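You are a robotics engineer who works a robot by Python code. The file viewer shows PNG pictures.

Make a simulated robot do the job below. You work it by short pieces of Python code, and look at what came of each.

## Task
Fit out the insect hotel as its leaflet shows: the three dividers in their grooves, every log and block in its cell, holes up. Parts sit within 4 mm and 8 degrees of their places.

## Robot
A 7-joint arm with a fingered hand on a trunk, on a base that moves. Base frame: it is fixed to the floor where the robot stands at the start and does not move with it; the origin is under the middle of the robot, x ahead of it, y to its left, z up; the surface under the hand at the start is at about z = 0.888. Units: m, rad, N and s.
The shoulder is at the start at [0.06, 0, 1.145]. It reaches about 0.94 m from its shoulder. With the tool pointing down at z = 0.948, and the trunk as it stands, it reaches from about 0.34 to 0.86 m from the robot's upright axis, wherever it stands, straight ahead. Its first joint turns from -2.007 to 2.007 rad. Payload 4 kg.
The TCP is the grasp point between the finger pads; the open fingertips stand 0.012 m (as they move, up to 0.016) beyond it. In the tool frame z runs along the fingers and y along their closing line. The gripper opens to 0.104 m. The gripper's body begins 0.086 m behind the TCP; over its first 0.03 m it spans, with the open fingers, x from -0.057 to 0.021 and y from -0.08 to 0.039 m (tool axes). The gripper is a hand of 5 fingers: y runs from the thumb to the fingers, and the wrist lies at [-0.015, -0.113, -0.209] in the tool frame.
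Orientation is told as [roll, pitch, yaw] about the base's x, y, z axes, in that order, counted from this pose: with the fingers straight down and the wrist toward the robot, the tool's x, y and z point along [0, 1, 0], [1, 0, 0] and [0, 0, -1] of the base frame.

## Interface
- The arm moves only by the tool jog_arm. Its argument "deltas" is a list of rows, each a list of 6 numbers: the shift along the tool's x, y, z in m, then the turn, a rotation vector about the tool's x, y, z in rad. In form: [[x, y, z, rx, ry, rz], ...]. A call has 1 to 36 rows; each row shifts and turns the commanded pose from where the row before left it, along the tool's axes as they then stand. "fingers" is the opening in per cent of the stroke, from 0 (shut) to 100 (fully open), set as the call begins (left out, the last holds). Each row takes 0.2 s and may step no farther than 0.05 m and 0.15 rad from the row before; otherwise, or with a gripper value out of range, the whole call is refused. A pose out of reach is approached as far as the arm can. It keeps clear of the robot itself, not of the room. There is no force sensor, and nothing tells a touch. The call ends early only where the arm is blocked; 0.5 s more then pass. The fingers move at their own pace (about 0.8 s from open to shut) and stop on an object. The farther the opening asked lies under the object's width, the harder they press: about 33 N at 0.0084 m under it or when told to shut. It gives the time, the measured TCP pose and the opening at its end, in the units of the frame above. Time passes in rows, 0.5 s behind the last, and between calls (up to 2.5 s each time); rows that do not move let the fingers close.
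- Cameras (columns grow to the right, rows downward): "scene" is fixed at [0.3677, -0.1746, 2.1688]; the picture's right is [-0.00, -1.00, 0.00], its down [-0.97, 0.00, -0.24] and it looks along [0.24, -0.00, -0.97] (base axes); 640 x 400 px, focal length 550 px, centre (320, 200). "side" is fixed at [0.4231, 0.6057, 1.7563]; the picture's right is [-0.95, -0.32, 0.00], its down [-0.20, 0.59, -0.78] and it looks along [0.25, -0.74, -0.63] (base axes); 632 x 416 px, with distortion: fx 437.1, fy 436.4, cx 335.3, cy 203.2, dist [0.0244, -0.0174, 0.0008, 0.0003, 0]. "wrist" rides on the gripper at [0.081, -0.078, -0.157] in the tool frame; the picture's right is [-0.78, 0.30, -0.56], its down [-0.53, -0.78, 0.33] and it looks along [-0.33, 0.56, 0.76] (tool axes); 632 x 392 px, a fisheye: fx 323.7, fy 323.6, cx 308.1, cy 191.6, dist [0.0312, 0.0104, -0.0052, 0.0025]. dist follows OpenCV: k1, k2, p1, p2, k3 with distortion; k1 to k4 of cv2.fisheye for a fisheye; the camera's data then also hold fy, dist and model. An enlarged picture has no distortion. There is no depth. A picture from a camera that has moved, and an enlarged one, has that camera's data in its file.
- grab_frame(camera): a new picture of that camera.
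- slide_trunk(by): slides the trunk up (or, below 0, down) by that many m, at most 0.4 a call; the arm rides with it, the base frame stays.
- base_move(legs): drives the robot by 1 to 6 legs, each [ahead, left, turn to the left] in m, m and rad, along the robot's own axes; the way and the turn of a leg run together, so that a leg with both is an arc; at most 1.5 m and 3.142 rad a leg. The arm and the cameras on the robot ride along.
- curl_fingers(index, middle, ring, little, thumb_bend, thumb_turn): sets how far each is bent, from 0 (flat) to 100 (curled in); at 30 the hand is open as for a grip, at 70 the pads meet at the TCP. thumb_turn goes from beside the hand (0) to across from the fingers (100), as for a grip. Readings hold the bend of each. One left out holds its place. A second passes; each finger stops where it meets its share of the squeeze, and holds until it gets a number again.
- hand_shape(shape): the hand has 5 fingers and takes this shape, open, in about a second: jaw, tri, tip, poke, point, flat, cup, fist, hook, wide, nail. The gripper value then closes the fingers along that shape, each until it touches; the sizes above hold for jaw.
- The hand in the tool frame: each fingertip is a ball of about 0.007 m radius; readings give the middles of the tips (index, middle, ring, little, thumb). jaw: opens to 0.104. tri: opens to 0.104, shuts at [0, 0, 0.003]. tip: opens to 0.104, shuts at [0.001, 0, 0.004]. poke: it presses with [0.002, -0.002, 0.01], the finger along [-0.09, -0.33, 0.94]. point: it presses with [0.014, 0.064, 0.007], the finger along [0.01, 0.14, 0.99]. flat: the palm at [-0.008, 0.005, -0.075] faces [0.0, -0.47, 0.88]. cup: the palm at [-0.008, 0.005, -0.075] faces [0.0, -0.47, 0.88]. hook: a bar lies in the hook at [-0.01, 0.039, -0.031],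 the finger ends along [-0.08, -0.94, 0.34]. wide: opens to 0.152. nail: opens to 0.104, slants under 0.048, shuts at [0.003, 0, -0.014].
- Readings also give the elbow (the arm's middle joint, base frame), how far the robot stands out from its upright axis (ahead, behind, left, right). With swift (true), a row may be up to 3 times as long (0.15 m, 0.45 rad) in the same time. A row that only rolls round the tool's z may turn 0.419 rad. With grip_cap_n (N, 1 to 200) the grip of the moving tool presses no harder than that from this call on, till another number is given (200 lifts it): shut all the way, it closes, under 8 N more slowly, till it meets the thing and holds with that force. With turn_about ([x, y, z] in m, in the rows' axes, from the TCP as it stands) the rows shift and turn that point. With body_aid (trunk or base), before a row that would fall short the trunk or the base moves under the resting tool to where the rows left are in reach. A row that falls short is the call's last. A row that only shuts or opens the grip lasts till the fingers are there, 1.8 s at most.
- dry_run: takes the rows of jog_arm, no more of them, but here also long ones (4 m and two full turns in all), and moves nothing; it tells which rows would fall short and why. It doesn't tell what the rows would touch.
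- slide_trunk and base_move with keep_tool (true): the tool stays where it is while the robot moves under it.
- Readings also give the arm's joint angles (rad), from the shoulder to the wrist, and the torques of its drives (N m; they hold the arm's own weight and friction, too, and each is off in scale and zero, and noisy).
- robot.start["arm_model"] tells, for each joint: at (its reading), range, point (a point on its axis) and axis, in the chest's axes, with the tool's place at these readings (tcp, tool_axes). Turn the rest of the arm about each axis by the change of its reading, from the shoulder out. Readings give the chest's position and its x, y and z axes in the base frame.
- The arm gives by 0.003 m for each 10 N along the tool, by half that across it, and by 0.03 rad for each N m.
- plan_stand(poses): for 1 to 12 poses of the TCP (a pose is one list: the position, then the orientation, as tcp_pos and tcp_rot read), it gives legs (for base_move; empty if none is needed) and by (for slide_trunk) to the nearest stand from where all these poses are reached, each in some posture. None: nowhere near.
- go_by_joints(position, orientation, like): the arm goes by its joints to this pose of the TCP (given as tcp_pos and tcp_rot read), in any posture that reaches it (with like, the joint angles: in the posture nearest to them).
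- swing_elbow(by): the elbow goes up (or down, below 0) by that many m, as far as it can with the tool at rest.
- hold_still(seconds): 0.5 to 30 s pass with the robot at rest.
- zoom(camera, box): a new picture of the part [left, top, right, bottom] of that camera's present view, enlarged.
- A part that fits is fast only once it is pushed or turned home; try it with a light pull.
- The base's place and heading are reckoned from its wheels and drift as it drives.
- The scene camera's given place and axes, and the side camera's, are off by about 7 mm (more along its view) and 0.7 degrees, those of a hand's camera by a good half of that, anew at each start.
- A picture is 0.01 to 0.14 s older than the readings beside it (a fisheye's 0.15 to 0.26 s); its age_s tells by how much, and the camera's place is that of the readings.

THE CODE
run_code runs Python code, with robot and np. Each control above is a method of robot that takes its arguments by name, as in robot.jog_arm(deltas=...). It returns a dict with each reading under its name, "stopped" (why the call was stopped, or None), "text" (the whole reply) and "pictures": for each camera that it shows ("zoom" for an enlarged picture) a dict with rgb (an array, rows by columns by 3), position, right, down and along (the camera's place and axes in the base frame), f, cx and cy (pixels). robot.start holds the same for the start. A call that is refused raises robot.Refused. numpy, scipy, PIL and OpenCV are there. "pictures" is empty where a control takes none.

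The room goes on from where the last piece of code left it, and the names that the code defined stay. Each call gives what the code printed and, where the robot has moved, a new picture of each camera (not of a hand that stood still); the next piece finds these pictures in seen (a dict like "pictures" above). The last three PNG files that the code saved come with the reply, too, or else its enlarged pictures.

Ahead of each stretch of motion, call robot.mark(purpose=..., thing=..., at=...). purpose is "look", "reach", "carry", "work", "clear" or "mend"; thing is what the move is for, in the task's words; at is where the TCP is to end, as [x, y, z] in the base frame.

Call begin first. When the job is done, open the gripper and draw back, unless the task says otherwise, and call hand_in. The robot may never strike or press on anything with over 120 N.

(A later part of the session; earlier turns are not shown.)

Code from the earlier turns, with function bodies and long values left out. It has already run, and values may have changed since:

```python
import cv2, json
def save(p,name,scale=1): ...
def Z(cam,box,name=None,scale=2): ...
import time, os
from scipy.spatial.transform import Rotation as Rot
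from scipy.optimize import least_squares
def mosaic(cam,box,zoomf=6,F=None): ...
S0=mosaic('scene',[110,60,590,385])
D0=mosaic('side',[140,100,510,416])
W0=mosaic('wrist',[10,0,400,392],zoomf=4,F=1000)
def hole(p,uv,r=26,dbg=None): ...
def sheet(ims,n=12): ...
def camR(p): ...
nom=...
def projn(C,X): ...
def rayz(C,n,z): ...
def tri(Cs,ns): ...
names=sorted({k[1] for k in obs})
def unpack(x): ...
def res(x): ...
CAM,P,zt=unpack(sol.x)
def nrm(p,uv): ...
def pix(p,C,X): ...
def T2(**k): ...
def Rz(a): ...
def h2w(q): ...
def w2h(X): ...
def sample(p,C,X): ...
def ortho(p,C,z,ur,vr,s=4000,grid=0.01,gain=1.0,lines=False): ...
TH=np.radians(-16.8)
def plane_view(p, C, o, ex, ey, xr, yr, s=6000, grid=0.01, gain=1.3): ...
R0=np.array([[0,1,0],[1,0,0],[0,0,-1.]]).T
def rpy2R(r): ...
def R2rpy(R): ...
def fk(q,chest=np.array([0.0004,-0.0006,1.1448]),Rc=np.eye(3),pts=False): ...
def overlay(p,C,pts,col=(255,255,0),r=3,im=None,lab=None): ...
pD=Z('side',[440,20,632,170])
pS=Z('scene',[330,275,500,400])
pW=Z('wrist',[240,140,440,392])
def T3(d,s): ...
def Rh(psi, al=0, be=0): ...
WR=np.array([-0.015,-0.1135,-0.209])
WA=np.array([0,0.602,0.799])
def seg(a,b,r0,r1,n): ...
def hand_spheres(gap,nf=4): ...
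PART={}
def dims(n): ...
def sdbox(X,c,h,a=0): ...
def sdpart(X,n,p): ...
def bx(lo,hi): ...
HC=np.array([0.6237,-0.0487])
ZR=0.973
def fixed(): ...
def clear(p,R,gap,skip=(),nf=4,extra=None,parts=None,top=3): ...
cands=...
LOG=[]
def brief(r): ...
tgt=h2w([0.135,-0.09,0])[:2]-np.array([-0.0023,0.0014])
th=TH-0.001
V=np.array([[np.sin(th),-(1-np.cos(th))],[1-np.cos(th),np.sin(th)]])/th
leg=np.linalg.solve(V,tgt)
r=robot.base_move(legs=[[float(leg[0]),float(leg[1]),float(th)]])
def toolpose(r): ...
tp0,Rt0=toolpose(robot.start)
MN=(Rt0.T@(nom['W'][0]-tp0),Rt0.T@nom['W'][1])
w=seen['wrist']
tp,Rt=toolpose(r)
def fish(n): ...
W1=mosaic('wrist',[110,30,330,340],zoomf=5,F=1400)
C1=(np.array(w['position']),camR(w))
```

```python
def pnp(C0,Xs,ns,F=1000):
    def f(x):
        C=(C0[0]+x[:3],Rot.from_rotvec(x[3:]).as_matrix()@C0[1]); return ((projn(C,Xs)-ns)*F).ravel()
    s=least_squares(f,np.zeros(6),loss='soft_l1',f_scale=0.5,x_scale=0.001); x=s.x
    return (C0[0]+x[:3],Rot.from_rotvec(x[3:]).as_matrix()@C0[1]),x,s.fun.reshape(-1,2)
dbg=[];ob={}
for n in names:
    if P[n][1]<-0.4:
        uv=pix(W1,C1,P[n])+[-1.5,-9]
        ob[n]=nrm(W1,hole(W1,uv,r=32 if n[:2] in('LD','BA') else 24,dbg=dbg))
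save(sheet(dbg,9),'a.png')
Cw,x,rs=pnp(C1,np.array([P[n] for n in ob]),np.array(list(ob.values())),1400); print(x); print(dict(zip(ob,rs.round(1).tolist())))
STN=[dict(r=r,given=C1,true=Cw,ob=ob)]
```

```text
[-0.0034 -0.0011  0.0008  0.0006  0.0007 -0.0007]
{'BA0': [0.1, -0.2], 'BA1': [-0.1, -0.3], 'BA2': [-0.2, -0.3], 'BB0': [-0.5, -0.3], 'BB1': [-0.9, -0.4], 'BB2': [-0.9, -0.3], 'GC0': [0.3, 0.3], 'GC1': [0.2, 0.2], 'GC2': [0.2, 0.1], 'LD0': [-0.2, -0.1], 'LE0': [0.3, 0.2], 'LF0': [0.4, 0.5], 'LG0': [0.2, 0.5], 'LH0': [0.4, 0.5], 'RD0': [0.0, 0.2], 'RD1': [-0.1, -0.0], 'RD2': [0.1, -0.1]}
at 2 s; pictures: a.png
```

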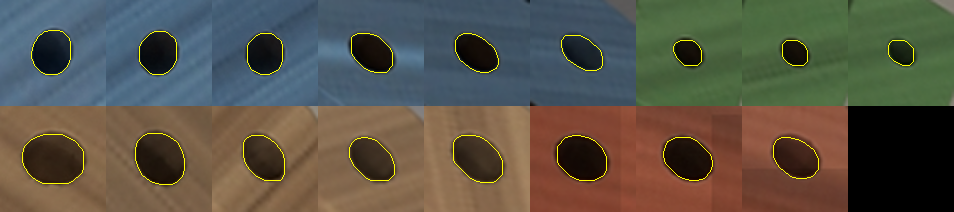

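```python
from scipy.spatial.transform import Slerp
from scipy.ndimage import gaussian_filter1d
RT=Rz(TH)
OFF=np.array([-0.002,-0.001,0.0])   # vision = reported + OFF (world axes), refined later
DYAW=0.0
def rep2h(p,R): 
    c=h2w([0.65,-0.05,1.0]); Q=Rz(DYAW); return w2h(Q@(p-c)+c+OFF),RT.T@Q@R
def h2rep(p,R):
    c=h2w([0.65,-0.05,1.0]); Q=Rz(DYAW); return Q.T@(h2w(p)-OFF-c)+c,Q.T@RT@R
def rv(R): return Rot.from_matrix(R).as_rotvec()
def mR(v): return Rot.from_rotvec(v).as_matrix()
def mkpath(start,wps,vmax=0.045,wmax=0.13,acc=0.016,blend=0.02):
    # wps: list of (p,R[,vlimit]); returns poses per row (hotel frame); corners are rounded by blend
    Ps=[np.array(start[0],float)];Rs=[start[1]];VL=[]
    for w in wps: Ps.append(np.array(w[0],float));Rs.append(w[1]);VL.append(w[2] if len(w)>2 else vmax)
    k=vmax/wmax
    Ls=[max(np.linalg.norm(Ps[i+1]-Ps[i]),k*np.linalg.norm(rv(Rs[i].T@Rs[i+1])),1e-6) for i in range(len(VL))]
    s=np.r_[0,np.cumsum(Ls)]; n=max(50,int(s[-1]/0.0005)); ss=np.linspace(0,s[-1],n); ds=ss[1]
    Pp=np.stack([np.interp(ss,s,np.array(Ps)[:,j]) for j in range(3)],1)
    Rr=(Rot.from_matrix(Rs[-1]).inv()*Slerp(s,Rot.from_matrix(np.array(Rs)))(ss)).as_rotvec()
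    Y=np.c_[Pp,Rr]
    if len(VL)>1 and blend>0:
        sg=min(blend/2,Ls[0]/2.5,Ls[-1]/2.5)/ds; m=min(n-1,int(4*sg)+1)
        Yp=np.vstack([2*Y[0]-Y[m:0:-1],Y,2*Y[-1]-Y[-2:-m-2:-1]]); Y=gaussian_filter1d(Yp,max(sg,0.01),axis=0,mode='nearest')[m:m+n]
    v=np.array(VL)[np.clip(np.searchsorted(s,ss,side='right')-1,0,len(VL)-1)].astype(float)
    for i in range(1,len(VL)):
        a=Ps[i]-Ps[i-1];b=Ps[i+1]-Ps[i]
        if np.linalg.norm(a)>1e-4 and np.linalg.norm(b)>1e-4:
            ang=np.arccos(np.clip(a@b/np.linalg.norm(a)/np.linalg.norm(b),-1,1))
            j=min(n-1,int(s[i]/ds)); v[j]=min(v[j],max(0.012,vmax*(1-ang/2.2)))
    v[0]=v[-1]=0.001
    for i in range(1,n): v[i]=min(v[i],np.sqrt(v[i-1]**2+2*acc*ds))
    for i in range(n-2,-1,-1): v[i]=min(v[i],np.sqrt(v[i+1]**2+2*acc*0.7*ds))
    t=np.r_[0,np.cumsum(2*ds/(v[1:]+v[:-1]))]; N=max(1,int(np.ceil(t[-1])))
    tt=np.linspace(0,t[-1],N+1)[1:]
    Yr=np.stack([np.interp(tt,t,Y[:,j]) for j in range(6)],1); Yr[-1]=np.r_[Ps[-1],0,0,0]
    return [(y[:3],Rs[-1]@mR(y[3:])) for y in Yr]
def rows_of(path,c=None):
    p,R=CMD if c is None else c; rows=[]
    for q in path:
        p2,R2=h2rep(*q); rows.append([float(a) for a in np.r_[R.T@(p2-p),rv(R.T@R2)]]); p,R=p2,R2
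    return rows,(p,R)
def cur(): return rep2h(*CMD)
def pcheck(path,gap,skip=(),held=None,nf=4,show=True,start=None):
    pp=[start or cur()]+path; worst={}
    for a,b in zip(pp[:-1],pp[1:]):
        for t in(0.34,0.67,1):
            p=a[0]*(1-t)+b[0]*t; R=a[1]@mR(t*rv(a[1].T@b[1]))
            ex=None if held is None else np.c_[p+held[:,:3]@R.T,held[:,3]]
            for d,k,n in clear(p,R,gap,skip=skip,nf=nf,extra=ex,top=4):
                if k not in worst or d<worst[k][0]: worst[k]=(d,n,p.round(3).tolist())
    o=sorted(worst.items(),key=lambda a:a[1][0])[:5]
    if show:
        print(len(path),'rows; clearances:'); [print('  ',a) for a in o]
    return o
def go(path,fingers=None,cap=None,pad=0,lead=0):
    global CMD,r
    rows,c=rows_of(path); rows=[[0.]*6]*lead+rows+[[0.]*6]*pad
    kw={}
    if fingers is not None: kw['fingers']=float(fingers)
    if cap is not None: kw['grip_cap_n']=cap
    assert len(rows)<=36,len(rows)
    r=robot.jog_arm(deltas=rows,**kw); CMD=c; r['cmd']=c; LOG.append(r)
    p,R=toolpose(r); e=(RT.T@(p-c[0]),RT.T@rv(R@c[1].T))
    print('t',r['time_s'],'stop',r['stopped'],'pos(h)',rep2h(p,R)[0],'err mm',(e[0]*1000).round(1),'mrad',(e[1]*1000).round(1),'gap',r['finger_gap'],'q',r['joint angles'],'chest z',r['chest position'][2])
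    if r['stopped']: print(r['text']); raise RuntimeError('stopped')
    return r
def mark(purpose,thing,ph): robot.mark(purpose=purpose,thing=thing,at=[float(round(x,4)) for x in h2rep(np.array(ph,float),np.eye(3))[0]])
CMD=(np.array(r['tcp_pos']),rpy2R([0,0,-0.296]))
print(cur())
path=mkpath(cur(),[([0.60,-0.03,1.11],Rh(0,0,4))])
pcheck(path,0.1)
full=path+mkpath(path[-1],[([0.70,0.29,1.06],Rh(0,5,8)),([0.883,0.275,1.0],Rh(0,8,10))])
pcheck(full,0.022)
print(robot.dry_run(deltas=rows_of(full)[0])['text'])
```

```text
(array([ 0.5095, -0.3922,  1.2391]), array([[ 0.0028,  1.    ,  0.    ],
       [ 1.    , -0.0028,  0.    ],
       [ 0.    ,  0.    , -1.    ]]))
13 rows; clearances:
   ('shelf', (0.065, 'f1', [0.6, -0.03, 1.11]))
   ('leaflet', (0.0957, 'f1', [0.6, -0.03, 1.11]))
   ('hF', (0.1287, 'th', [0.6, -0.03, 1.11]))
   ('hL', (0.1359, 'th', [0.6, -0.03, 1.11]))
   ('hR', (0.1484, 'th', [0.589, -0.072, 1.125]))
30 rows; clearances:
   ('wall', (0.0123, 'f1', [0.883, 0.275, 1.0]))
   ('DL', (0.0286, 'th', [0.883, 0.275, 1.0]))
   ('shelf', (0.0301, 'palm', [0.68, 0.225, 1.07]))
   ('D1', (0.0366, 'th', [0.862, 0.277, 1.007]))
   ('D2', (0.0553, 'th', [0.801, 0.282, 1.027]))
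every row is in reach
fingertips at the last pose, as now bent (base frame): [[0.983, -0.001, 1.007], [0.979, -0.018, 1.009], [0.974, -0.033, 1.015], [0.965, -0.043, 1.035], [0.87, 0.024, 0.989]]
at 2 s; pictures: scene, wrist, side
```

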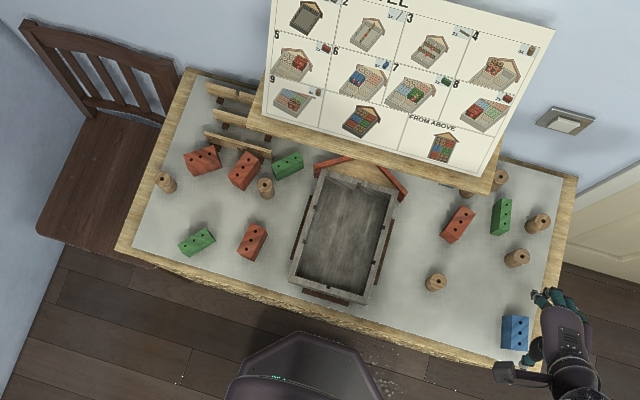

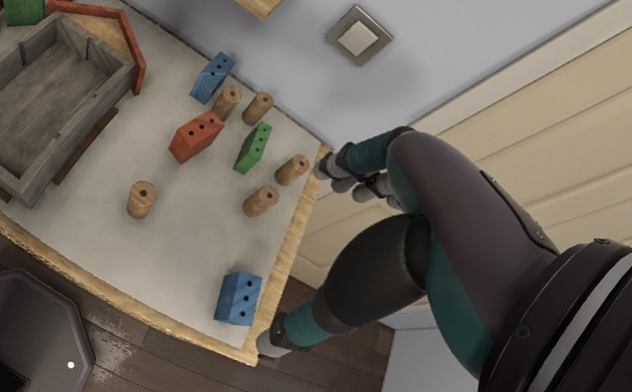

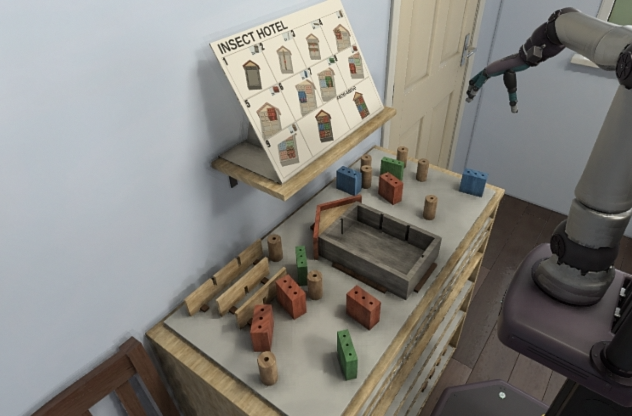

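```python
mark('reach','long divider',[0.883,0.262,0.953])
r=robot.hand_shape(shape='tri'); LOG.append(r); print(r['text'])
r=go(path,fingers=22); print(r['text'])
```

```text
time_s: 2.8
tcp_pos: [0.3762, -0.5216, 1.2393]
tcp_rot: [0.001, 0.003, -0.297]
finger_gap: 0.102
shape: tri
bend: [31.0, 30.0, 94.0, 92.0, 30.0, 97.0]
fingertips: [[0.0085, 0.0583, 0.003], [-0.0093, 0.0593, 0.0038], [-0.0253, -0.0071, -0.0524], [-0.0366, -0.0088, -0.0553], [0.0, -0.0587, 0.0014]]
joint angles: [0.866, 0.073, -0.143, 1.625, 0.606, 1.14, -1.18]
joint torques: [-0.15, -10.0, 0.24, -8.3, 0.74, -0.33, -0.09]
elbow: [0.1717, -0.1683, 1.4926]
trunk travel left (down, up): [-0.725, 0.265]
robot x, y, heading: [0.1031, -0.127, -0.296]
stands out: [0.451, 0.276, 0.276, 0.366]
chest position: [0.1047, -0.1269, 1.1452]
chest axes: [[0.9563, -0.2923, -0.0005], [0.2923, 0.9563, 0.0001], [0.0005, -0.0003, 1.0]]
t 6.6 stop None pos(h) [ 0.6002 -0.0297  1.1115] err mm [0.2 0.3 1.5] mrad [-2.  -0.2  3.1] gap 0.0225 q [0.668, -0.077, 0.808, 2.173, -0.145, 0.316, 0.272] chest z 1.1452
time_s: 6.6
tcp_pos: [0.568, -0.2009, 1.1115]
tcp_rot: [-0.002, -0.07, -0.29]
finger_gap: 0.0225
shape: tri
bend: [62.0, 62.0, 95.0, 96.0, 61.0, 100.0]
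fingertips: [[0.0092, 0.0176, 0.0037], [-0.0089, 0.0182, 0.0036], [-0.0252, -0.0075, -0.0549], [-0.036, -0.0079, -0.0616], [-0.0002, -0.0198, 0.0031]]
joint angles: [0.668, -0.077, 0.808, 2.173, -0.145, 0.316, 0.272]
joint torques: [-0.65, -4.75, -0.35, -7.3, -0.03, -0.97, -0.1]
elbow: [0.1507, -0.1247, 1.4949]
joints allow a turn about the tool's z of: [0.0, 0.0]
trunk travel left (down, up): [-0.725, 0.265]
robot x, y, heading: [0.103, -0.1269, -0.296]
stands out: [0.52, 0.276, 0.276, 0.276]
chest position: [0.105, -0.126, 1.1452]
chest axes: [[0.9563, -0.2923, -0.0006], [0.2923, 0.9563, -0.0008], [0.0008, 0.0006, 1.0]]
at 7 s; pictures: scene, wrist, side
```

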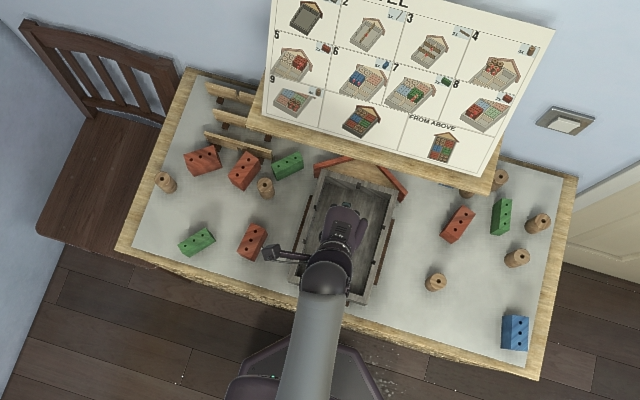

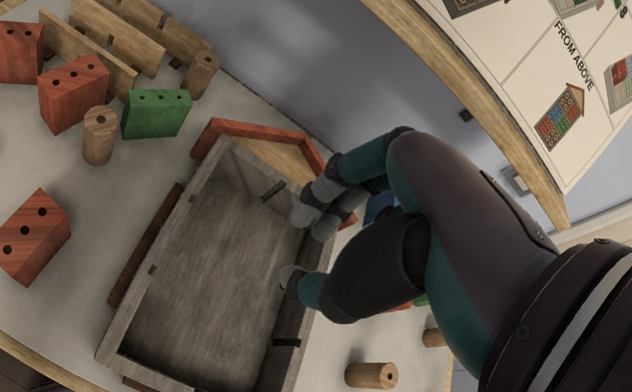

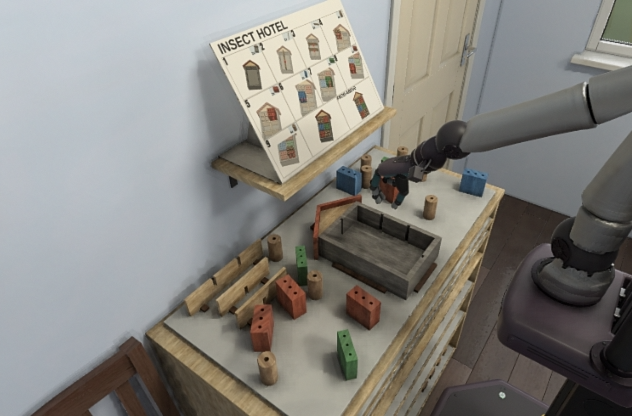

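```python
def toH(C): return (w2h(C[0]),RT.T@C[1])
def toW(C): return (h2w(C[0]),RT@C[1])
def given(p): return (np.array(p['position']),camR(p))
def holes_of(n,p):
    if n[0]=='D': return []
    if n[0]=='L': return [p['c']]
    d=Rz(np.radians(p['a']))[:,0]; return [p['c']+k*0.022*d for k in(-1,0,1)]
W2=mosaic('wrist',[0,10,450,392],zoomf=4,F=1100); C2=given(W2); C2=(C2[0]+[-0.003,-0.001,0.001],C2[1])
print(W2['rgb'].shape)
dbg=[];ob={}
for n in ['LB0','LC0','LD0','RB0','RB1','RB2','RC0','RC1','RC2','GB0','GB1','GB2','RA1','RA2']:
    uv=pix(W2,C2,P[n])
    try: ob[n]=nrm(W2,hole(W2,uv,r=55 if n[:2] in('RC',) else 40 if n[:2] in('RA','RB','LB','LD') else 26,dbg=dbg))
    except Exception as e: print(n,uv,e)
save(sheet(dbg,8),'a.png')
Cw,x,rs=pnp(given(W2),np.array([P[n] for n in ob]),np.array(list(ob.values())),1100); print(x); print(dict(zip(ob,rs.round(1).tolist())))
STN.append(dict(r=r,given=given(W2),true=Cw,ob=ob))
pD2=Z('side',[360,140,465,209]); pS2=Z('scene',[290,195,396,261])
tp,Rt=toolpose(r); tips=tp+OFF+np.array(r['fingertips'])@Rt.T
save(overlay(pD2,CAM['D'],tips),'b.png',2)
pW2=Z('wrist',[260,170,380,320]); save(overlay(pW2,given(pW2),tips-OFF),'c.png',1.5)
```

```text
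(2347, 2344, 3)
[ 0.0004 -0.0035  0.0005  0.0011  0.0031  0.0004]
{'LB0': [-0.1, -0.1], 'LC0': [-0.1, 0.3], 'LD0': [0.2, 0.2], 'RB0': [-0.3, -0.1], 'RB1': [-0.4, -0.1], 'RB2': [-0.3, -0.2], 'RC0': [0.0, 0.2], 'RC1': [0.5, 0.2], 'RC2': [0.2, -0.1], 'GB0': [-0.4, 0.2], 'GB1': [-0.1, -0.0], 'GB2': [-0.2, 0.0], 'RA1': [0.9, -0.1], 'RA2': [0.2, -0.2]}
at 7 s; pictures: a.png, b.png, c.png
```

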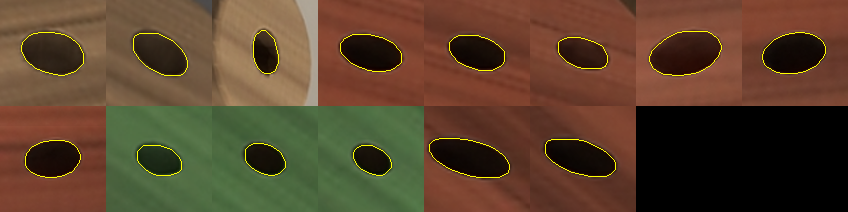

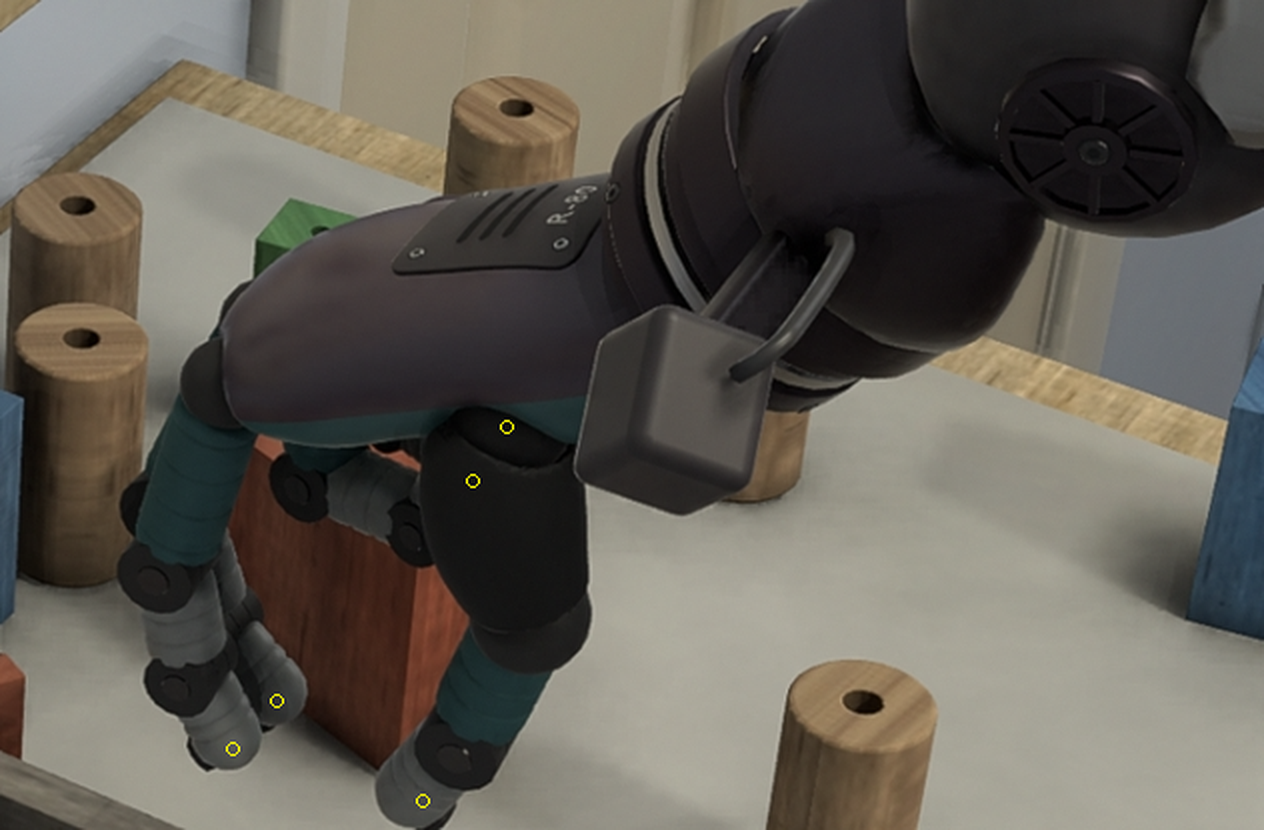

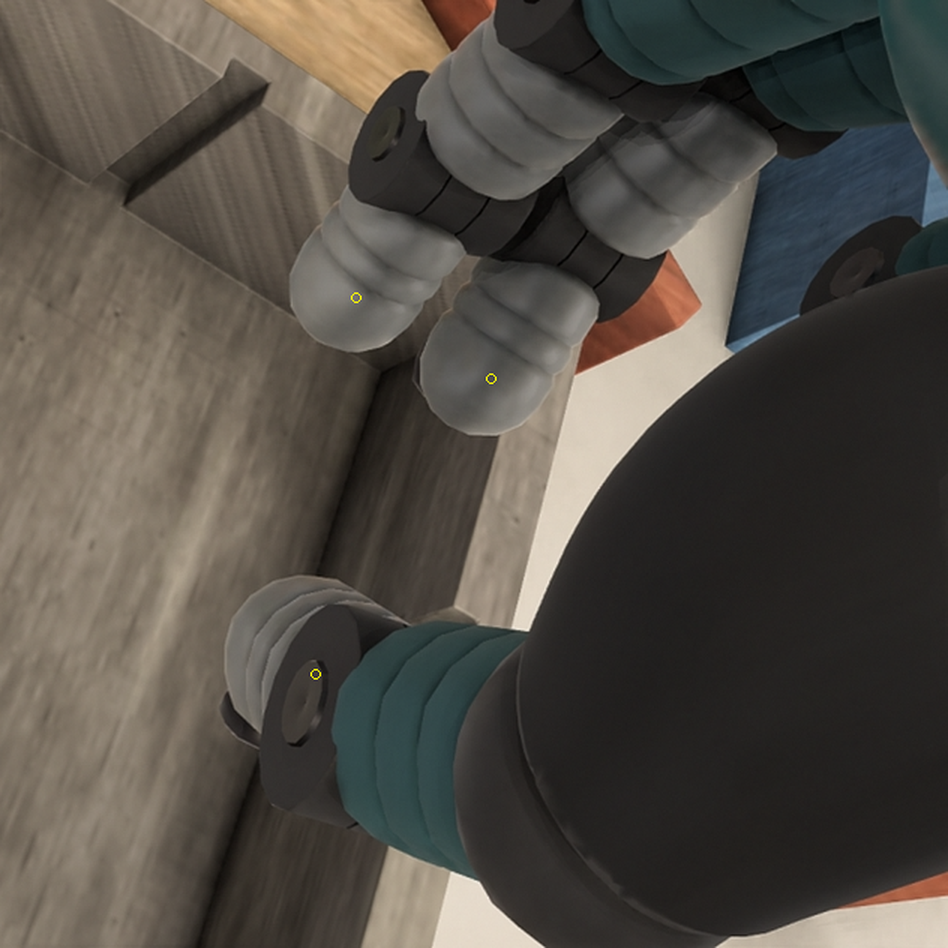

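```python
from scipy.ndimage import map_coordinates
# ---------- geometry: object frame origin = centre of top face, x = long axis ----------
def line(a,b,step=0.003,m=0.001):
    a=np.array(a,float);b=np.array(b,float);L=np.linalg.norm(b-a);n=max(2,int(L/step)); t=np.linspace(m/L,1-m/L,n)[:,None]
    return np.c_[a+(b-a)*t,np.tile((b-a)/L,(n,1))]
def circ(c,rad,n=20):
    a=np.arange(n)*2*np.pi/n; return np.c_[c[0]+rad*np.cos(a),c[1]+rad*np.sin(a),c[2]+0*a,-np.sin(a),np.cos(a),0*a]
def boxedges(lo,hi,step=0.003):
    E=[]
    for ax in range(3):
        o=[i for i in range(3) if i!=ax]
        for s0 in(lo,hi):
            for s1 in(lo,hi):
                a=np.zeros(3);a[o[0]]=s0[o[0]];a[o[1]]=s1[o[1]];b=a.copy();a[ax]=lo[ax];b[ax]=hi[ax];E.append(line(a,b,step))
    return np.vstack(E)
HOLE={'R':0.004,'B':0.004,'G':0.0029,'L':0.0049}
TAPER=0.008; TBOT=0.0022
def divprofile(n):
    L=dims(n)[0]/2; g=0.0047
    if n=='DL': return [(-L,0),(-0.041-g,0),(-0.041-g,-0.029),(-0.041+g,-0.029),(-0.041+g,0),(0.041-g,0),(0.041-g,-0.029),(0.041+g,-0.029),(0.041+g,0),(L,0),(L,-0.058+TAPER),(L,-0.058),(-L,-0.058),(-L,-0.058+TAPER)]
    return [(-L,0),(L,0),(L,-0.058+TAPER),(L,-0.058),(g,-0.058),(g,-0.058+TAPER),(g,-0.029),(-g,-0.029),(-g,-0.058+TAPER),(-g,-0.058),(-L,-0.058),(-L,-0.058+TAPER)]
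def edges_of(n,campos=None):
    d=dims(n)
    if n[0] in 'RGB':
        return np.vstack([boxedges([-d[0]/2,-d[1]/2,-d[2]],[d[0]/2,d[1]/2,0])]+[circ([k*0.022,0,0],HOLE[n[0]],14) for k in(-1,0,1)])
    if n[0]=='L':
        rad=d[0]/2; E=[circ([0,0,0],HOLE['L'],24),circ([0,0,0],rad,36),circ([0,0,-d[2]],rad,36)]
        ph=np.arctan2(campos[1],campos[0]); dl=np.arccos(min(1,rad/np.hypot(campos[0],campos[1])))
        for s in(-1,1): x,y=rad*np.cos(ph+s*dl),rad*np.sin(ph+s*dl); E.append(line([x,y,-0.002],[x,y,-d[2]+0.002],0.002))
        return np.vstack(E)
    pr=divprofile(n);E=[]; ht=lambda z: TBOT if z<-0.0579 else 0.004
    for (x0,z0),(x1,z1) in zip(pr,pr[1:]+pr[:1]):
        for s in(-1,1): E.append(line([x0,s*ht(z0),z0],[x1,s*ht(z1),z1],0.003))
        if abs(z0+0.058-TAPER)>1e-5: E.append(line([x0,-ht(z0),z0],[x0,ht(z0),z0],0.002))
    return np.vstack(E)
def solids_of(n):
    d=dims(n)
    if n[0]=='L': return [('c',d[0]/2,-d[2],0)]
    if n[0]!='D': return [('b',np.array([-d[0]/2,-d[1]/2,-d[2]]),np.array([d[0]/2,d[1]/2,0]))]
    L=d[0]/2;g=0.0047;B=lambda x0,x1,z0,z1,t=0.004:('b',np.array([x0,-t,z0]),np.array([x1,t,z1]))
    if n=='DL': return [B(-L,L,-0.05,-0.029),B(-L,L,-0.058,-0.05,TBOT),B(-L,-0.041-g,-0.03,0),B(-0.041+g,0.041-g,-0.03,0),B(0.041+g,L,-0.03,0)]
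    return [B(-L,L,-0.029,0),B(-L,-g,-0.05,-0.028),B(g,L,-0.05,-0.028),B(-L,-g,-0.058,-0.05,TBOT),B(g,L,-0.058,-0.05,TBOT)]
HD=dict(a=0.119,b=0.078,A=0.133,B=0.092,g=0.0047,d=0.006,h=0.058,p=0.041)
def hotel_edges(H=None):
    H=H or HD; a,b,A,B,g,d,h,pp=[H[k] for k in 'abABgdhp']
    def side(s): return [(s*a,s*b),(s*(pp+g),s*b),(s*(pp+g),s*(b+d)),(s*(pp-g),s*(b+d)),(s*(pp-g),s*b),(s*(-pp+g),s*b),(s*(-pp+g),s*(b+d)),(s*(-pp-g),s*(b+d)),(s*(-pp-g),s*b),(-s*a,s*b),(-s*a,s*g),(-s*(a+d),s*g),(-s*(a+d),-s*g),(-s*a,-s*g)]
    pr=side(1)+side(-1); E=[]
    for p0,p1 in zip(pr,pr[1:]+pr[:1]):
        sh=np.hypot(p0[0]-p1[0],p0[1]-p1[1])<0.02
        E.append(line([*p0,0],[*p1,0],0.0015 if sh else 0.004))
        if not sh: E.append(line([*p0,-h],[*p1,-h],0.008))
    o=[(A,B),(-A,B),(-A,-B),(A,-B)]
    for p0,p1 in zip(o,o[1:]+o[:1]): E.append(line([*p0,0],[*p1,0],0.005))
    return np.vstack(E)
def hotel_solids():
    a,b,A,B,g,d,h,pp=[HD[k] for k in 'abABgdhp']; S=[]
    def Bx(x0,x1,y0,y1,z0=-0.07,z1=0): S.append(('b',np.array([min(x0,x1),min(y0,y1),z0]),np.array([max(x0,x1),max(y0,y1),z1])))
    for s in(-1,1):
        Bx(-A,A,s*(b+d),s*B); Bx(s*(a+d),s*A,-B,B); Bx(s*a,s*A,g,B); Bx(s*a,s*A,-g,-B)
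        Bx(-A,-pp-g,s*b,s*B); Bx(-pp+g,pp-g,s*b,s*B); Bx(pp+g,A,s*b,s*B)
    return S
def pose_of(n):
    p=PART[n]; return (p['c'],p['R'] if 'R' in p else Rz(np.radians(p['a'])))
HP=(np.array([HC[0],HC[1],ZR]),np.eye(3))
def blocked(X,cam,solids,pose,eps=0.0003):
    o=(X-pose[0])@pose[1]; e=(cam-pose[0])@pose[1]; D=e-o; out=np.zeros(len(X),bool)
    with np.errstate(all='ignore'):
        for s in solids:
            if s[0]=='b':
                t0=(s[1]+eps-o)/D; t1=(s[2]-eps-o)/D; a=np.minimum(t0,t1).max(1); b=np.maximum(t0,t1).min(1)
            else:
                A=(D[:,:2]**2).sum(1);B=(o[:,:2]*D[:,:2]).sum(1);Cc=(o[:,:2]**2).sum(1)-(s[1]-eps)**2; q=np.sqrt(B*B-A*Cc)
                t0=(s[2]+eps-o[:,2])/D[:,2];t1=(s[3]-eps-o[:,2])/D[:,2]
                a=np.maximum((-B-q)/A,np.minimum(t0,t1)); b=np.minimum((-B+q)/A,np.maximum(t0,t1))
            out|=(a<b)&(b>0)&(a<1)
    return out
def hand_spheres(gap,nf=2):
    h=gap/2+0.007; S=[];N=[]
    def add(n,s): S.append(s); N.extend([n]*len(s))
    add('wrist',seg(WR,WR+0.088*WA,0.044,0.039,5))
    for x in(-0.041,-0.025,-0.010,0.005): add('palm',seg([x,-0.045,-0.120],[x,0.020,-0.087],0.018,0.017,6))
    add('cam',np.array([[0.088,-0.088,-0.171,0.026]])); add('cam',seg([0.02,-0.078,-0.16],[0.08,-0.085,-0.17],0.012,0.012,4))
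    for i,(x,xk,yk,zk,(pa,pb),zp,(da,db),zd) in enumerate([(0.009,0.009,0.026,-0.078,FP[0],-0.034,FP[1],-0.009),(-0.009,-0.012,0.032,-0.083,FP[2],-0.036,FP[3],-0.010)]):
        k=(h-0.018)/0.041; pip=[(x+xk)/2,pa+(pb-pa)*k,zp]; dip=[x,da+(db-da)*k,zd]
        add('f%d'%i,seg([xk,yk,zk],pip,0.010,0.009,7)); add('f%d'%i,seg(pip,dip,0.009,0.008,5)); add('f%d'%i,seg(dip,[x,h,0.0037],0.008,0.0072,5))
    for x in(-0.027,-0.042): add('curl',seg([x,0.028,-0.08],[x,0.018,-0.042],0.01,0.01,4)); add('curl',seg([x,0.018,-0.042],[x,-0.008,-0.052],0.01,0.009,4))
    k=(h-0.018)/0.041; mid=[0.004,-0.041-0.009*k,-0.048]
    add('th',seg([0.004,-0.03,-0.095],[0.004,mid[1]+0.004,-0.065],0.015,0.016,4)); add('th',seg([0.004,mid[1]+0.004,-0.065],mid,0.015,0.012,3)); add('th',seg(mid,[0,-h-0.001,0.003],0.011,0.008,11))
    return np.vstack(S),N
FP=[(0.034,0.044),(0.028,0.052),(0.046,0.062),(0.032,0.063)]
def hidden(X,view,own=None,ownpose=None):
    cam=view['C'][0]; out=blocked(X,cam,hotel_solids(),HP)
    for n in PART:
        if n==own: out|=blocked(X,cam,solids_of(n),ownpose)
        else: out|=blocked(X,cam,solids_of(n),pose_of(n),eps=-0.0003)
    c,h,_=fixed()['shelf']; out|=blocked(X,cam,[('b',c-h-0.002,c+h+0.002)],(np.zeros(3),np.eye(3)))
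    c,h,_=fixed()['leaflet']; out|=blocked(X,cam,[('b',c-h,c+h-[0,0,0.3])],(np.zeros(3),np.eye(3)))
    if view.get('occ') is not None:
        S=view['occ']; D=cam-X; L=np.linalg.norm(D,axis=1); D=D/L[:,None]
        W=S[None,:,:3]-X[:,None]; t=np.clip((W*D[:,None]).sum(2),0,L[:,None]); d=np.linalg.norm(W-t[...,None]*D[:,None],axis=2)
        out|=(d<S[:,3]+0.0015).any(1)
    return out
def mkview(p,C,occ=None):
    return dict(p=p,C=C,occ=occ,img=cv2.GaussianBlur(np.sqrt(p['rgb'].astype(np.float32))*16,(0,0),0.8),valid=cv2.erode((p['rgb'].max(2)>0).astype(np.uint8),np.ones((9,9),np.uint8)))
def profiles(v,C,X,T,rng):
    p=v['p']; uv=pix(p,C,X); t=pix(p,C,X+T*1e-4)-uv; tl=np.linalg.norm(t,axis=1); t/=tl[:,None]; nn=np.c_[-t[:,1],t[:,0]]
    sc=p['f']/((X-C[0])@C[1][:,2]); K=int(np.ceil(rng*np.median(sc)))+2; s=np.arange(-K-1,K+2)
    G=0
    for k in(-2,-1,0,1,2):
        q=(uv[:,None]+nn[:,None]*s[None,:,None]+t[:,None]*k*0.8-0.5).astype(np.float32)
        G=G+cv2.remap(v['img'],q[...,0],q[...,1],cv2.INTER_LINEAR,borderMode=cv2.BORDER_REPLICATE)/5
    g=np.linalg.norm(G[:,2:]-G[:,:-2],axis=2)/2; s=s[1:-1]
    h,w=v['valid'].shape; iu=np.clip(uv.astype(int),0,[w-1,h-1])
    ok=(uv[:,0]>4)&(uv[:,0]<w-4)&(uv[:,1]>4)&(uv[:,1]<h-4)&(v['valid'][iu[:,1],iu[:,0]]>0)&(tl>0.15*sc*1e-4)&(sc>0)
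    return uv,nn,sc,s,g,ok
def match(v,C,X,T,rng):
    uv,nn,sc,s,g,ok=profiles(v,C,X,T,rng)
    pk=np.zeros_like(g); pk[:,1:-1]=np.where((g[:,1:-1]>=g[:,:-2])&(g[:,1:-1]>g[:,2:]),g[:,1:-1],0)
    scr=np.sqrt(pk)*np.exp(-0.5*(s[None]/(0.7*np.maximum(rng*sc,1.5)[:,None]))**2); j=np.clip(scr.argmax(1),1,len(s)-2); i=np.arange(len(j))
    a,b,c=g[i,j-1],g[i,j],g[i,j+1]; off=s[j]+np.clip(0.5*(a-c)/(a-2*b+c-1e-9),-0.5,0.5)
    w=np.clip((pk[i,j]-2.0)/10,0,1)*ok
    return uv+nn*off[:,None],nn,sc,w
def dpose(P0,x): return (P0[0]+x[:3],mR(x[3:6])@P0[1])
def fit_generic(getsets,nx,prior,rngs=(0.003,0.002,0.0012,0.0007,0.0005),x0=None):
    # getsets(x,vis)-> list of (view,C,X,T)
    x=np.zeros(nx) if x0 is None else x0.copy()
    for rng in rngs:
        masks=getsets(x,None); sets=getsets(x,masks); M=[match(v,C,X,T,rng) if len(X) else None for v,C,X,T in sets]
        def f(y):
            o=[]
            for (v,C,X,T),m in zip(getsets(y,masks),M):
                if m is None: continue
                e=((pix(v['p'],C,X)-m[0])*m[1]).sum(1)/m[2]; fs=max(rng/4,0.00015)
                o.append(np.sign(e)*np.sqrt(np.log1p((e/fs)**2))*np.sqrt(m[3])*v.get('w',1))
            return np.concatenate(o+[y/prior])
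        s=least_squares(f,x,x_scale=np.minimum(prior,0.002),max_nfev=25); x=s.x
    info=[]
    for (v,C,X,T),m in zip(getsets(x,masks),M):
        if m is None: info.append((0,0,0)); continue
        e=((pix(v['p'],C,X)-m[0])*m[1]).sum(1)/m[2]; k=m[3]>0.15
        info.append((len(X),int((k&(np.abs(e)<0.0003)).sum()),round(float(np.median(np.abs(e[k]))*1000),3) if k.any() else 0))
    return x,info,np.sqrt(np.diag(np.linalg.inv(s.jac.T@s.jac)))
def inimg(v,C,X):
    uv=pix(v['p'],C,X);h,w=v['valid'].shape; return (uv[:,0]>3)&(uv[:,0]<w-3)&(uv[:,1]>3)&(uv[:,1]<h-3)&((X-C[0])@C[1][:,2]>0.02)
def xf(E,pose): return E[:,:3]@pose[1].T+pose[0],E[:,3:]@pose[1].T
def fit_part(n,views,pose,prior=(0.004,)*3+(0.06,)*3,rngs=(0.003,0.002,0.0012,0.0007,0.0005)):
    getE=(lambda v,ps:hotel_edges()) if n=='H' else (lambda v,ps:edges_of(n,(v['C'][0]-ps[0])@ps[1]))
    def gs(x,masks):
        ps=dpose(pose,x)
        if masks is None:
            o=[]
            for v in views:
                E=getE(v,ps); X,T=xf(E,ps); k=inimg(v,v['C'],X); E=E[k]
                o.append(E[~hidden(X[k],v,n,ps)] if len(E) else E)
            return o
        return [(v,v['C'],*xf(E,ps)) for v,E in zip(views,masks)]
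    x,info,sd=fit_generic(gs,6,np.array(prior),rngs); return dpose(pose,x),x,info,sd
def static_edges(v,skip=()):
    Xs=[];Ts=[]
    for n in ['H']+[k for k in PART if k not in skip]:
        ps=HP if n=='H' else pose_of(n); E=hotel_edges() if n=='H' else edges_of(n,(v['C'][0]-ps[0])@ps[1])
        X,T=xf(E,ps); k=inimg(v,v['C'],X)
        if k.any(): X,T=X[k],T[k]; k=~hidden(X,v,n,ps); Xs.append(X[k]);Ts.append(T[k])
    return (np.vstack(Xs),np.vstack(Ts)) if Xs else (np.zeros((0,3)),np.zeros((0,3)))
def draw(v,extra=(),static=True,scale=2,skip=(),gain=1.25):
    im=np.clip(cv2.resize(v['p']['rgb'],None,fx=scale,fy=scale,interpolation=cv2.INTER_CUBIC)*float(gain),0,255).astype(np.uint8)
    def put(X,col):
        for u in pix(v['p'],v['C'],X)*scale-0.5: cv2.circle(im,(int(u[0]*16),int(u[1]*16)),14,col,-1,cv2.LINE_AA,4)
    if static: put(static_edges(v,skip)[0],(0,255,255))
    for n,ps in extra:
        X,T=xf(edges_of(n,(v['C'][0]-ps[0])@ps[1]),ps); k=inimg(v,v['C'],X); X=X[k]
        if len(X): put(X[~hidden(X,v,n,ps)],(255,255,0))
    return im
CH={c:toH(CAM[c]) for c in 'SDW'}
vS=mkview(S0,CH['S']);vD=mkview(D0,CH['D']);vW=mkview(W0,CH['W'])
t0=time.time()
HP,x,info,sd=fit_part('H',[vS,vD,vW],HP); print(x,info,sd,time.time()-t0); print(HP)
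for n in PART:
    ps,x,info,sd=fit_part(n,[vS,vD,vW],pose_of(n),rngs=(0.001,0.0007,0.0005)); print(n,(x*1000).round(1),info)
```

```text
[-0.0003  0.0002 -0.0002  0.0018  0.0016  0.0001] [(463, 371, 0.116), (418, 337, 0.1), (459, 370, 0.11)] [0.     0.     0.     0.0002 0.0002 0.0001] 0.5295934677124023
(array([ 0.6234, -0.0485,  0.9728]), array([[ 1.    , -0.0001,  0.0016],
       [ 0.0001,  1.    , -0.0018],
       [-0.0016,  0.0018,  1.    ]]))
BA [-0.   0.1  0.2 -4.  -2.2 -0.1] [(216, 188, 0.077), (215, 171, 0.118), (214, 200, 0.083)]
BB [ 0.2 -0.6 -0.5 -4.5 -3.2 -0.2] [(0, 0, 0), (213, 171, 0.083), (215, 17, 0.567)]
GA [ 0.   0.  -0.   1.  -2.9  1.2] [(202, 175, 0.064), (203, 189, 0.074), (203, 174, 0.08)]
GB [-0.2  0.1  0.1  1.1 -2.8 -5.4] [(203, 159, 0.093), (188, 137, 0.174), (203, 155, 0.086)]
GC [ 0.1  0.1 -0.1 -1.4 -1.9 -2.1] [(202, 182, 0.077), (167, 134, 0.082), (201, 35, 0.097)]
LA [ 0.2  0.  -0.1 -3.2 -5.5  0.2] [(146, 82, 0.225), (145, 123, 0.154), (146, 71, 0.275)]
LB [ 0.1  0.1 -0.3  4.5 -6.1 -0.1] [(146, 87, 0.232), (146, 73, 0.296), (145, 75, 0.284)]
LC [ 0.   0.2 -0.   1.1 -8.3 -0.4] [(0, 0, 0), (146, 82, 0.201), (139, 65, 0.307)]
LD [ 0.1  0.1 -0.3 -6.1 -6.  -0.2] [(145, 111, 0.157), (146, 94, 0.167), (145, 106, 0.153)]
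LE [ 0.1  0.3  0.3 -8.  -4.3  2.8] [(146, 111, 0.113), (146, 98, 0.094), (146, 0, 0)]
LF [ 0.4  0.1 -0.6 -9.3 -9.  -0.2] [(146, 116, 0.122), (120, 82, 0.145), (137, 2, 0.824)]
LG [  0.1  -0.   -0.4 -10.2 -18.4  -2.2] [(89, 78, 0.07), (106, 64, 0.199), (146, 46, 0.286)]
LH [  -0.9    1.6    0.5  -30.1  -20.8 -149. ] [(23, 17, 0.122), (116, 83, 0.152), (129, 19, 0.475)]
RA [-0.1  0.  -0.   0.5 -1.4 -3.4] [(215, 189, 0.068), (208, 187, 0.079), (192, 151, 0.134)]
RB [ 0.  -0.1  0.   2.5 -2.9  1. ] [(214, 188, 0.072), (213, 200, 0.074), (193, 166, 0.102)]
RC [ 0.  -0.   0.   2.2 -2.  -2. ] [(214, 199, 0.046), (213, 207, 0.061), (213, 208, 0.083)]
RD [-0.  -0.   0.  -0.9 -3.9  2.6] [(215, 192, 0.061), (213, 187, 0.082), (215, 172, 0.089)]
DL [  0.1  -0.1  -0.4   0.6 -10.1   0.3] [(177, 126, 0.112), (381, 267, 0.1), (277, 116, 0.161)]
D1 [-0.   0.  -0.3  0.2 -9.1  0.6] [(100, 68, 0.09), (252, 192, 0.086), (204, 134, 0.117)]
D2 [ 0.1 -0.1 -0.3  1.1 -0.7  0.4] [(244, 187, 0.134), (214, 155, 0.123), (151, 124, 0.077)]
at 7 s; pictures: none, as the robot has not moved
```

```python
def mkview(p,C,occ=None):
    return dict(p=p,C=C,occ=occ,img=cv2.GaussianBlur(p['rgb'].astype(np.float32)*1.2,(0,0),0.8),valid=cv2.erode((p['rgb'].max(2)>0).astype(np.uint8),np.ones((9,9),np.uint8)))
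def occ_of(tool,gap):
    S,_=hand_spheres(gap); S=S[[i for i,n in enumerate(_) if n!='cam']] ; return np.c_[tool[0]+S[:,:3]@tool[1].T,S[:,3]]
vS=mkview(S0,CH['S']);vD=mkview(D0,CH['D']);vW=mkview(W0,CH['W'],occ_of((w2h(tp0),RT.T@Rt0),0.104))
v1=mkview(W1,toH(STN[0]['true'])); Cw=toH(STN[1]['true']); MN=(np.array([0.0808,-0.0781,-0.1577]),camR(dict(right=[-0.7768,0.2965,-0.5556],down=[-0.5349,-0.7764,0.3333],along=[-0.3325,0.5561,0.7617])))
def tool_from_cam(C): R=C[1]@MN[1].T; return (C[0]-R@MN[0],R)
v2=mkview(W2,Cw,occ_of(tool_from_cam(Cw),0.0225))
DIM={'R':[0.072,0.0357,0.07],'B':[0.072,0.0357,0.07],'G':[0.072,0.0232,0.07],'L':[0.0355,0.0355,0.07],'DL':[0.2473,0.008,0.058],'D':[0.1652,0.008,0.058]}
def dims(n): return DIM['DL' if n=='DL' else n[0]]
VS=[vS,vD,vW,v1,v2]
for n in ['RC','RD','BA','GA','GB','LB','LD','LE']:
    d0=list(DIM[n[0]]); pose=pose_of(n)
    def gs(x,masks):
        ps=dpose(pose,x); sc=1+x[6:9]/np.array(d0)
        if n[0]=='L': sc[1]=sc[0]
        if masks is None:
            o=[]
            for v in VS:
                E=edges_of(n,(v['C'][0]-ps[0])@ps[1]); X,T=xf(E,ps); k=inimg(v,v['C'],X); E=E[k]; o.append(E[~hidden(X[k],v,n,ps)] if len(E) else E)
            return o
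        out=[]
        for v,E in zip(VS,masks):
            E=E.copy(); k=(np.abs(E[:,0])>0.03)|(np.abs(E[:,1])>0.008)|(np.hypot(E[:,0],E[:,1])>0.012)&(n[0]=='L'); E[k,:3]*=sc; out.append((v,v['C'],*xf(E,ps)))
        return out
    x,info,sd=fit_generic(gs,9,np.array([0.002]*3+[0.03]*3+[0.002]*3),(0.001,0.0007,0.0005)); print(n,(x[:6]*1000).round(1),((d0+x[6:])*1000).round(2),info)
im=draw(v2,scale=1); save(im[500:1300,500:1800],'a.png'); save(im[1100:2200,1100:2300],'b.png')
save(draw(vD,scale=2)[1600:2800,460:1860],'c.png')
```

```text
RC [ 0.  -0.   0.   1.5 -1.8 -2. ] [72.07 35.75 69.72] [(214, 201, 0.043), (213, 206, 0.049), (213, 208, 0.055), (0, 0, 0), (184, 182, 0.058)]
RD [-0.  -0.  -0.   1.  -3.8  3.8] [72.06 35.75 69.84] [(215, 190, 0.043), (213, 205, 0.074), (215, 174, 0.082), (214, 193, 0.062), (0, 0, 0)]
BA [-0.  -0.1 -0.   0.4 -1.2  0. ] [72.1  35.75 69.67] [(216, 191, 0.058), (215, 192, 0.077), (130, 123, 0.069), (214, 208, 0.046), (63, 0, 0)]
GA [ 0.   0.  -0.1  1.  -2.7  0.3] [72.09 23.33 69.78] [(202, 184, 0.068), (203, 186, 0.061), (203, 191, 0.054), (0, 0, 0), (0, 0, 0)]
GB [-0.1 -0.  -0.1  2.  -2.6 -3.9] [72.12 23.51 69.63] [(203, 181, 0.071), (188, 143, 0.139), (203, 179, 0.092), (0, 0, 0), (201, 198, 0.066)]
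LB [ 0.3  0.1 -0.9  0.8 -1.7 -0.7] [35.78 35.5  68.14] [(146, 108, 0.104), (145, 84, 0.194), (145, 105, 0.16), (0, 0, 0), (145, 113, 0.14)]
LD [ 0.3 -0.  -0.6  1.3 -1.6  1.1] [35.76 35.5  68.19] [(145, 123, 0.099), (146, 104, 0.08), (146, 126, 0.114), (145, 126, 0.075), (145, 105, 0.1)]
LE [ 0.2  0.1 -0.3  3.2  1.1  0. ] [35.64 35.5  68.67] [(146, 118, 0.094), (146, 115, 0.101), (0, 0, 0), (146, 119, 0.113), (25, 17, 0.093)]
at 7 s; pictures: a.png, b.png, c.png
```

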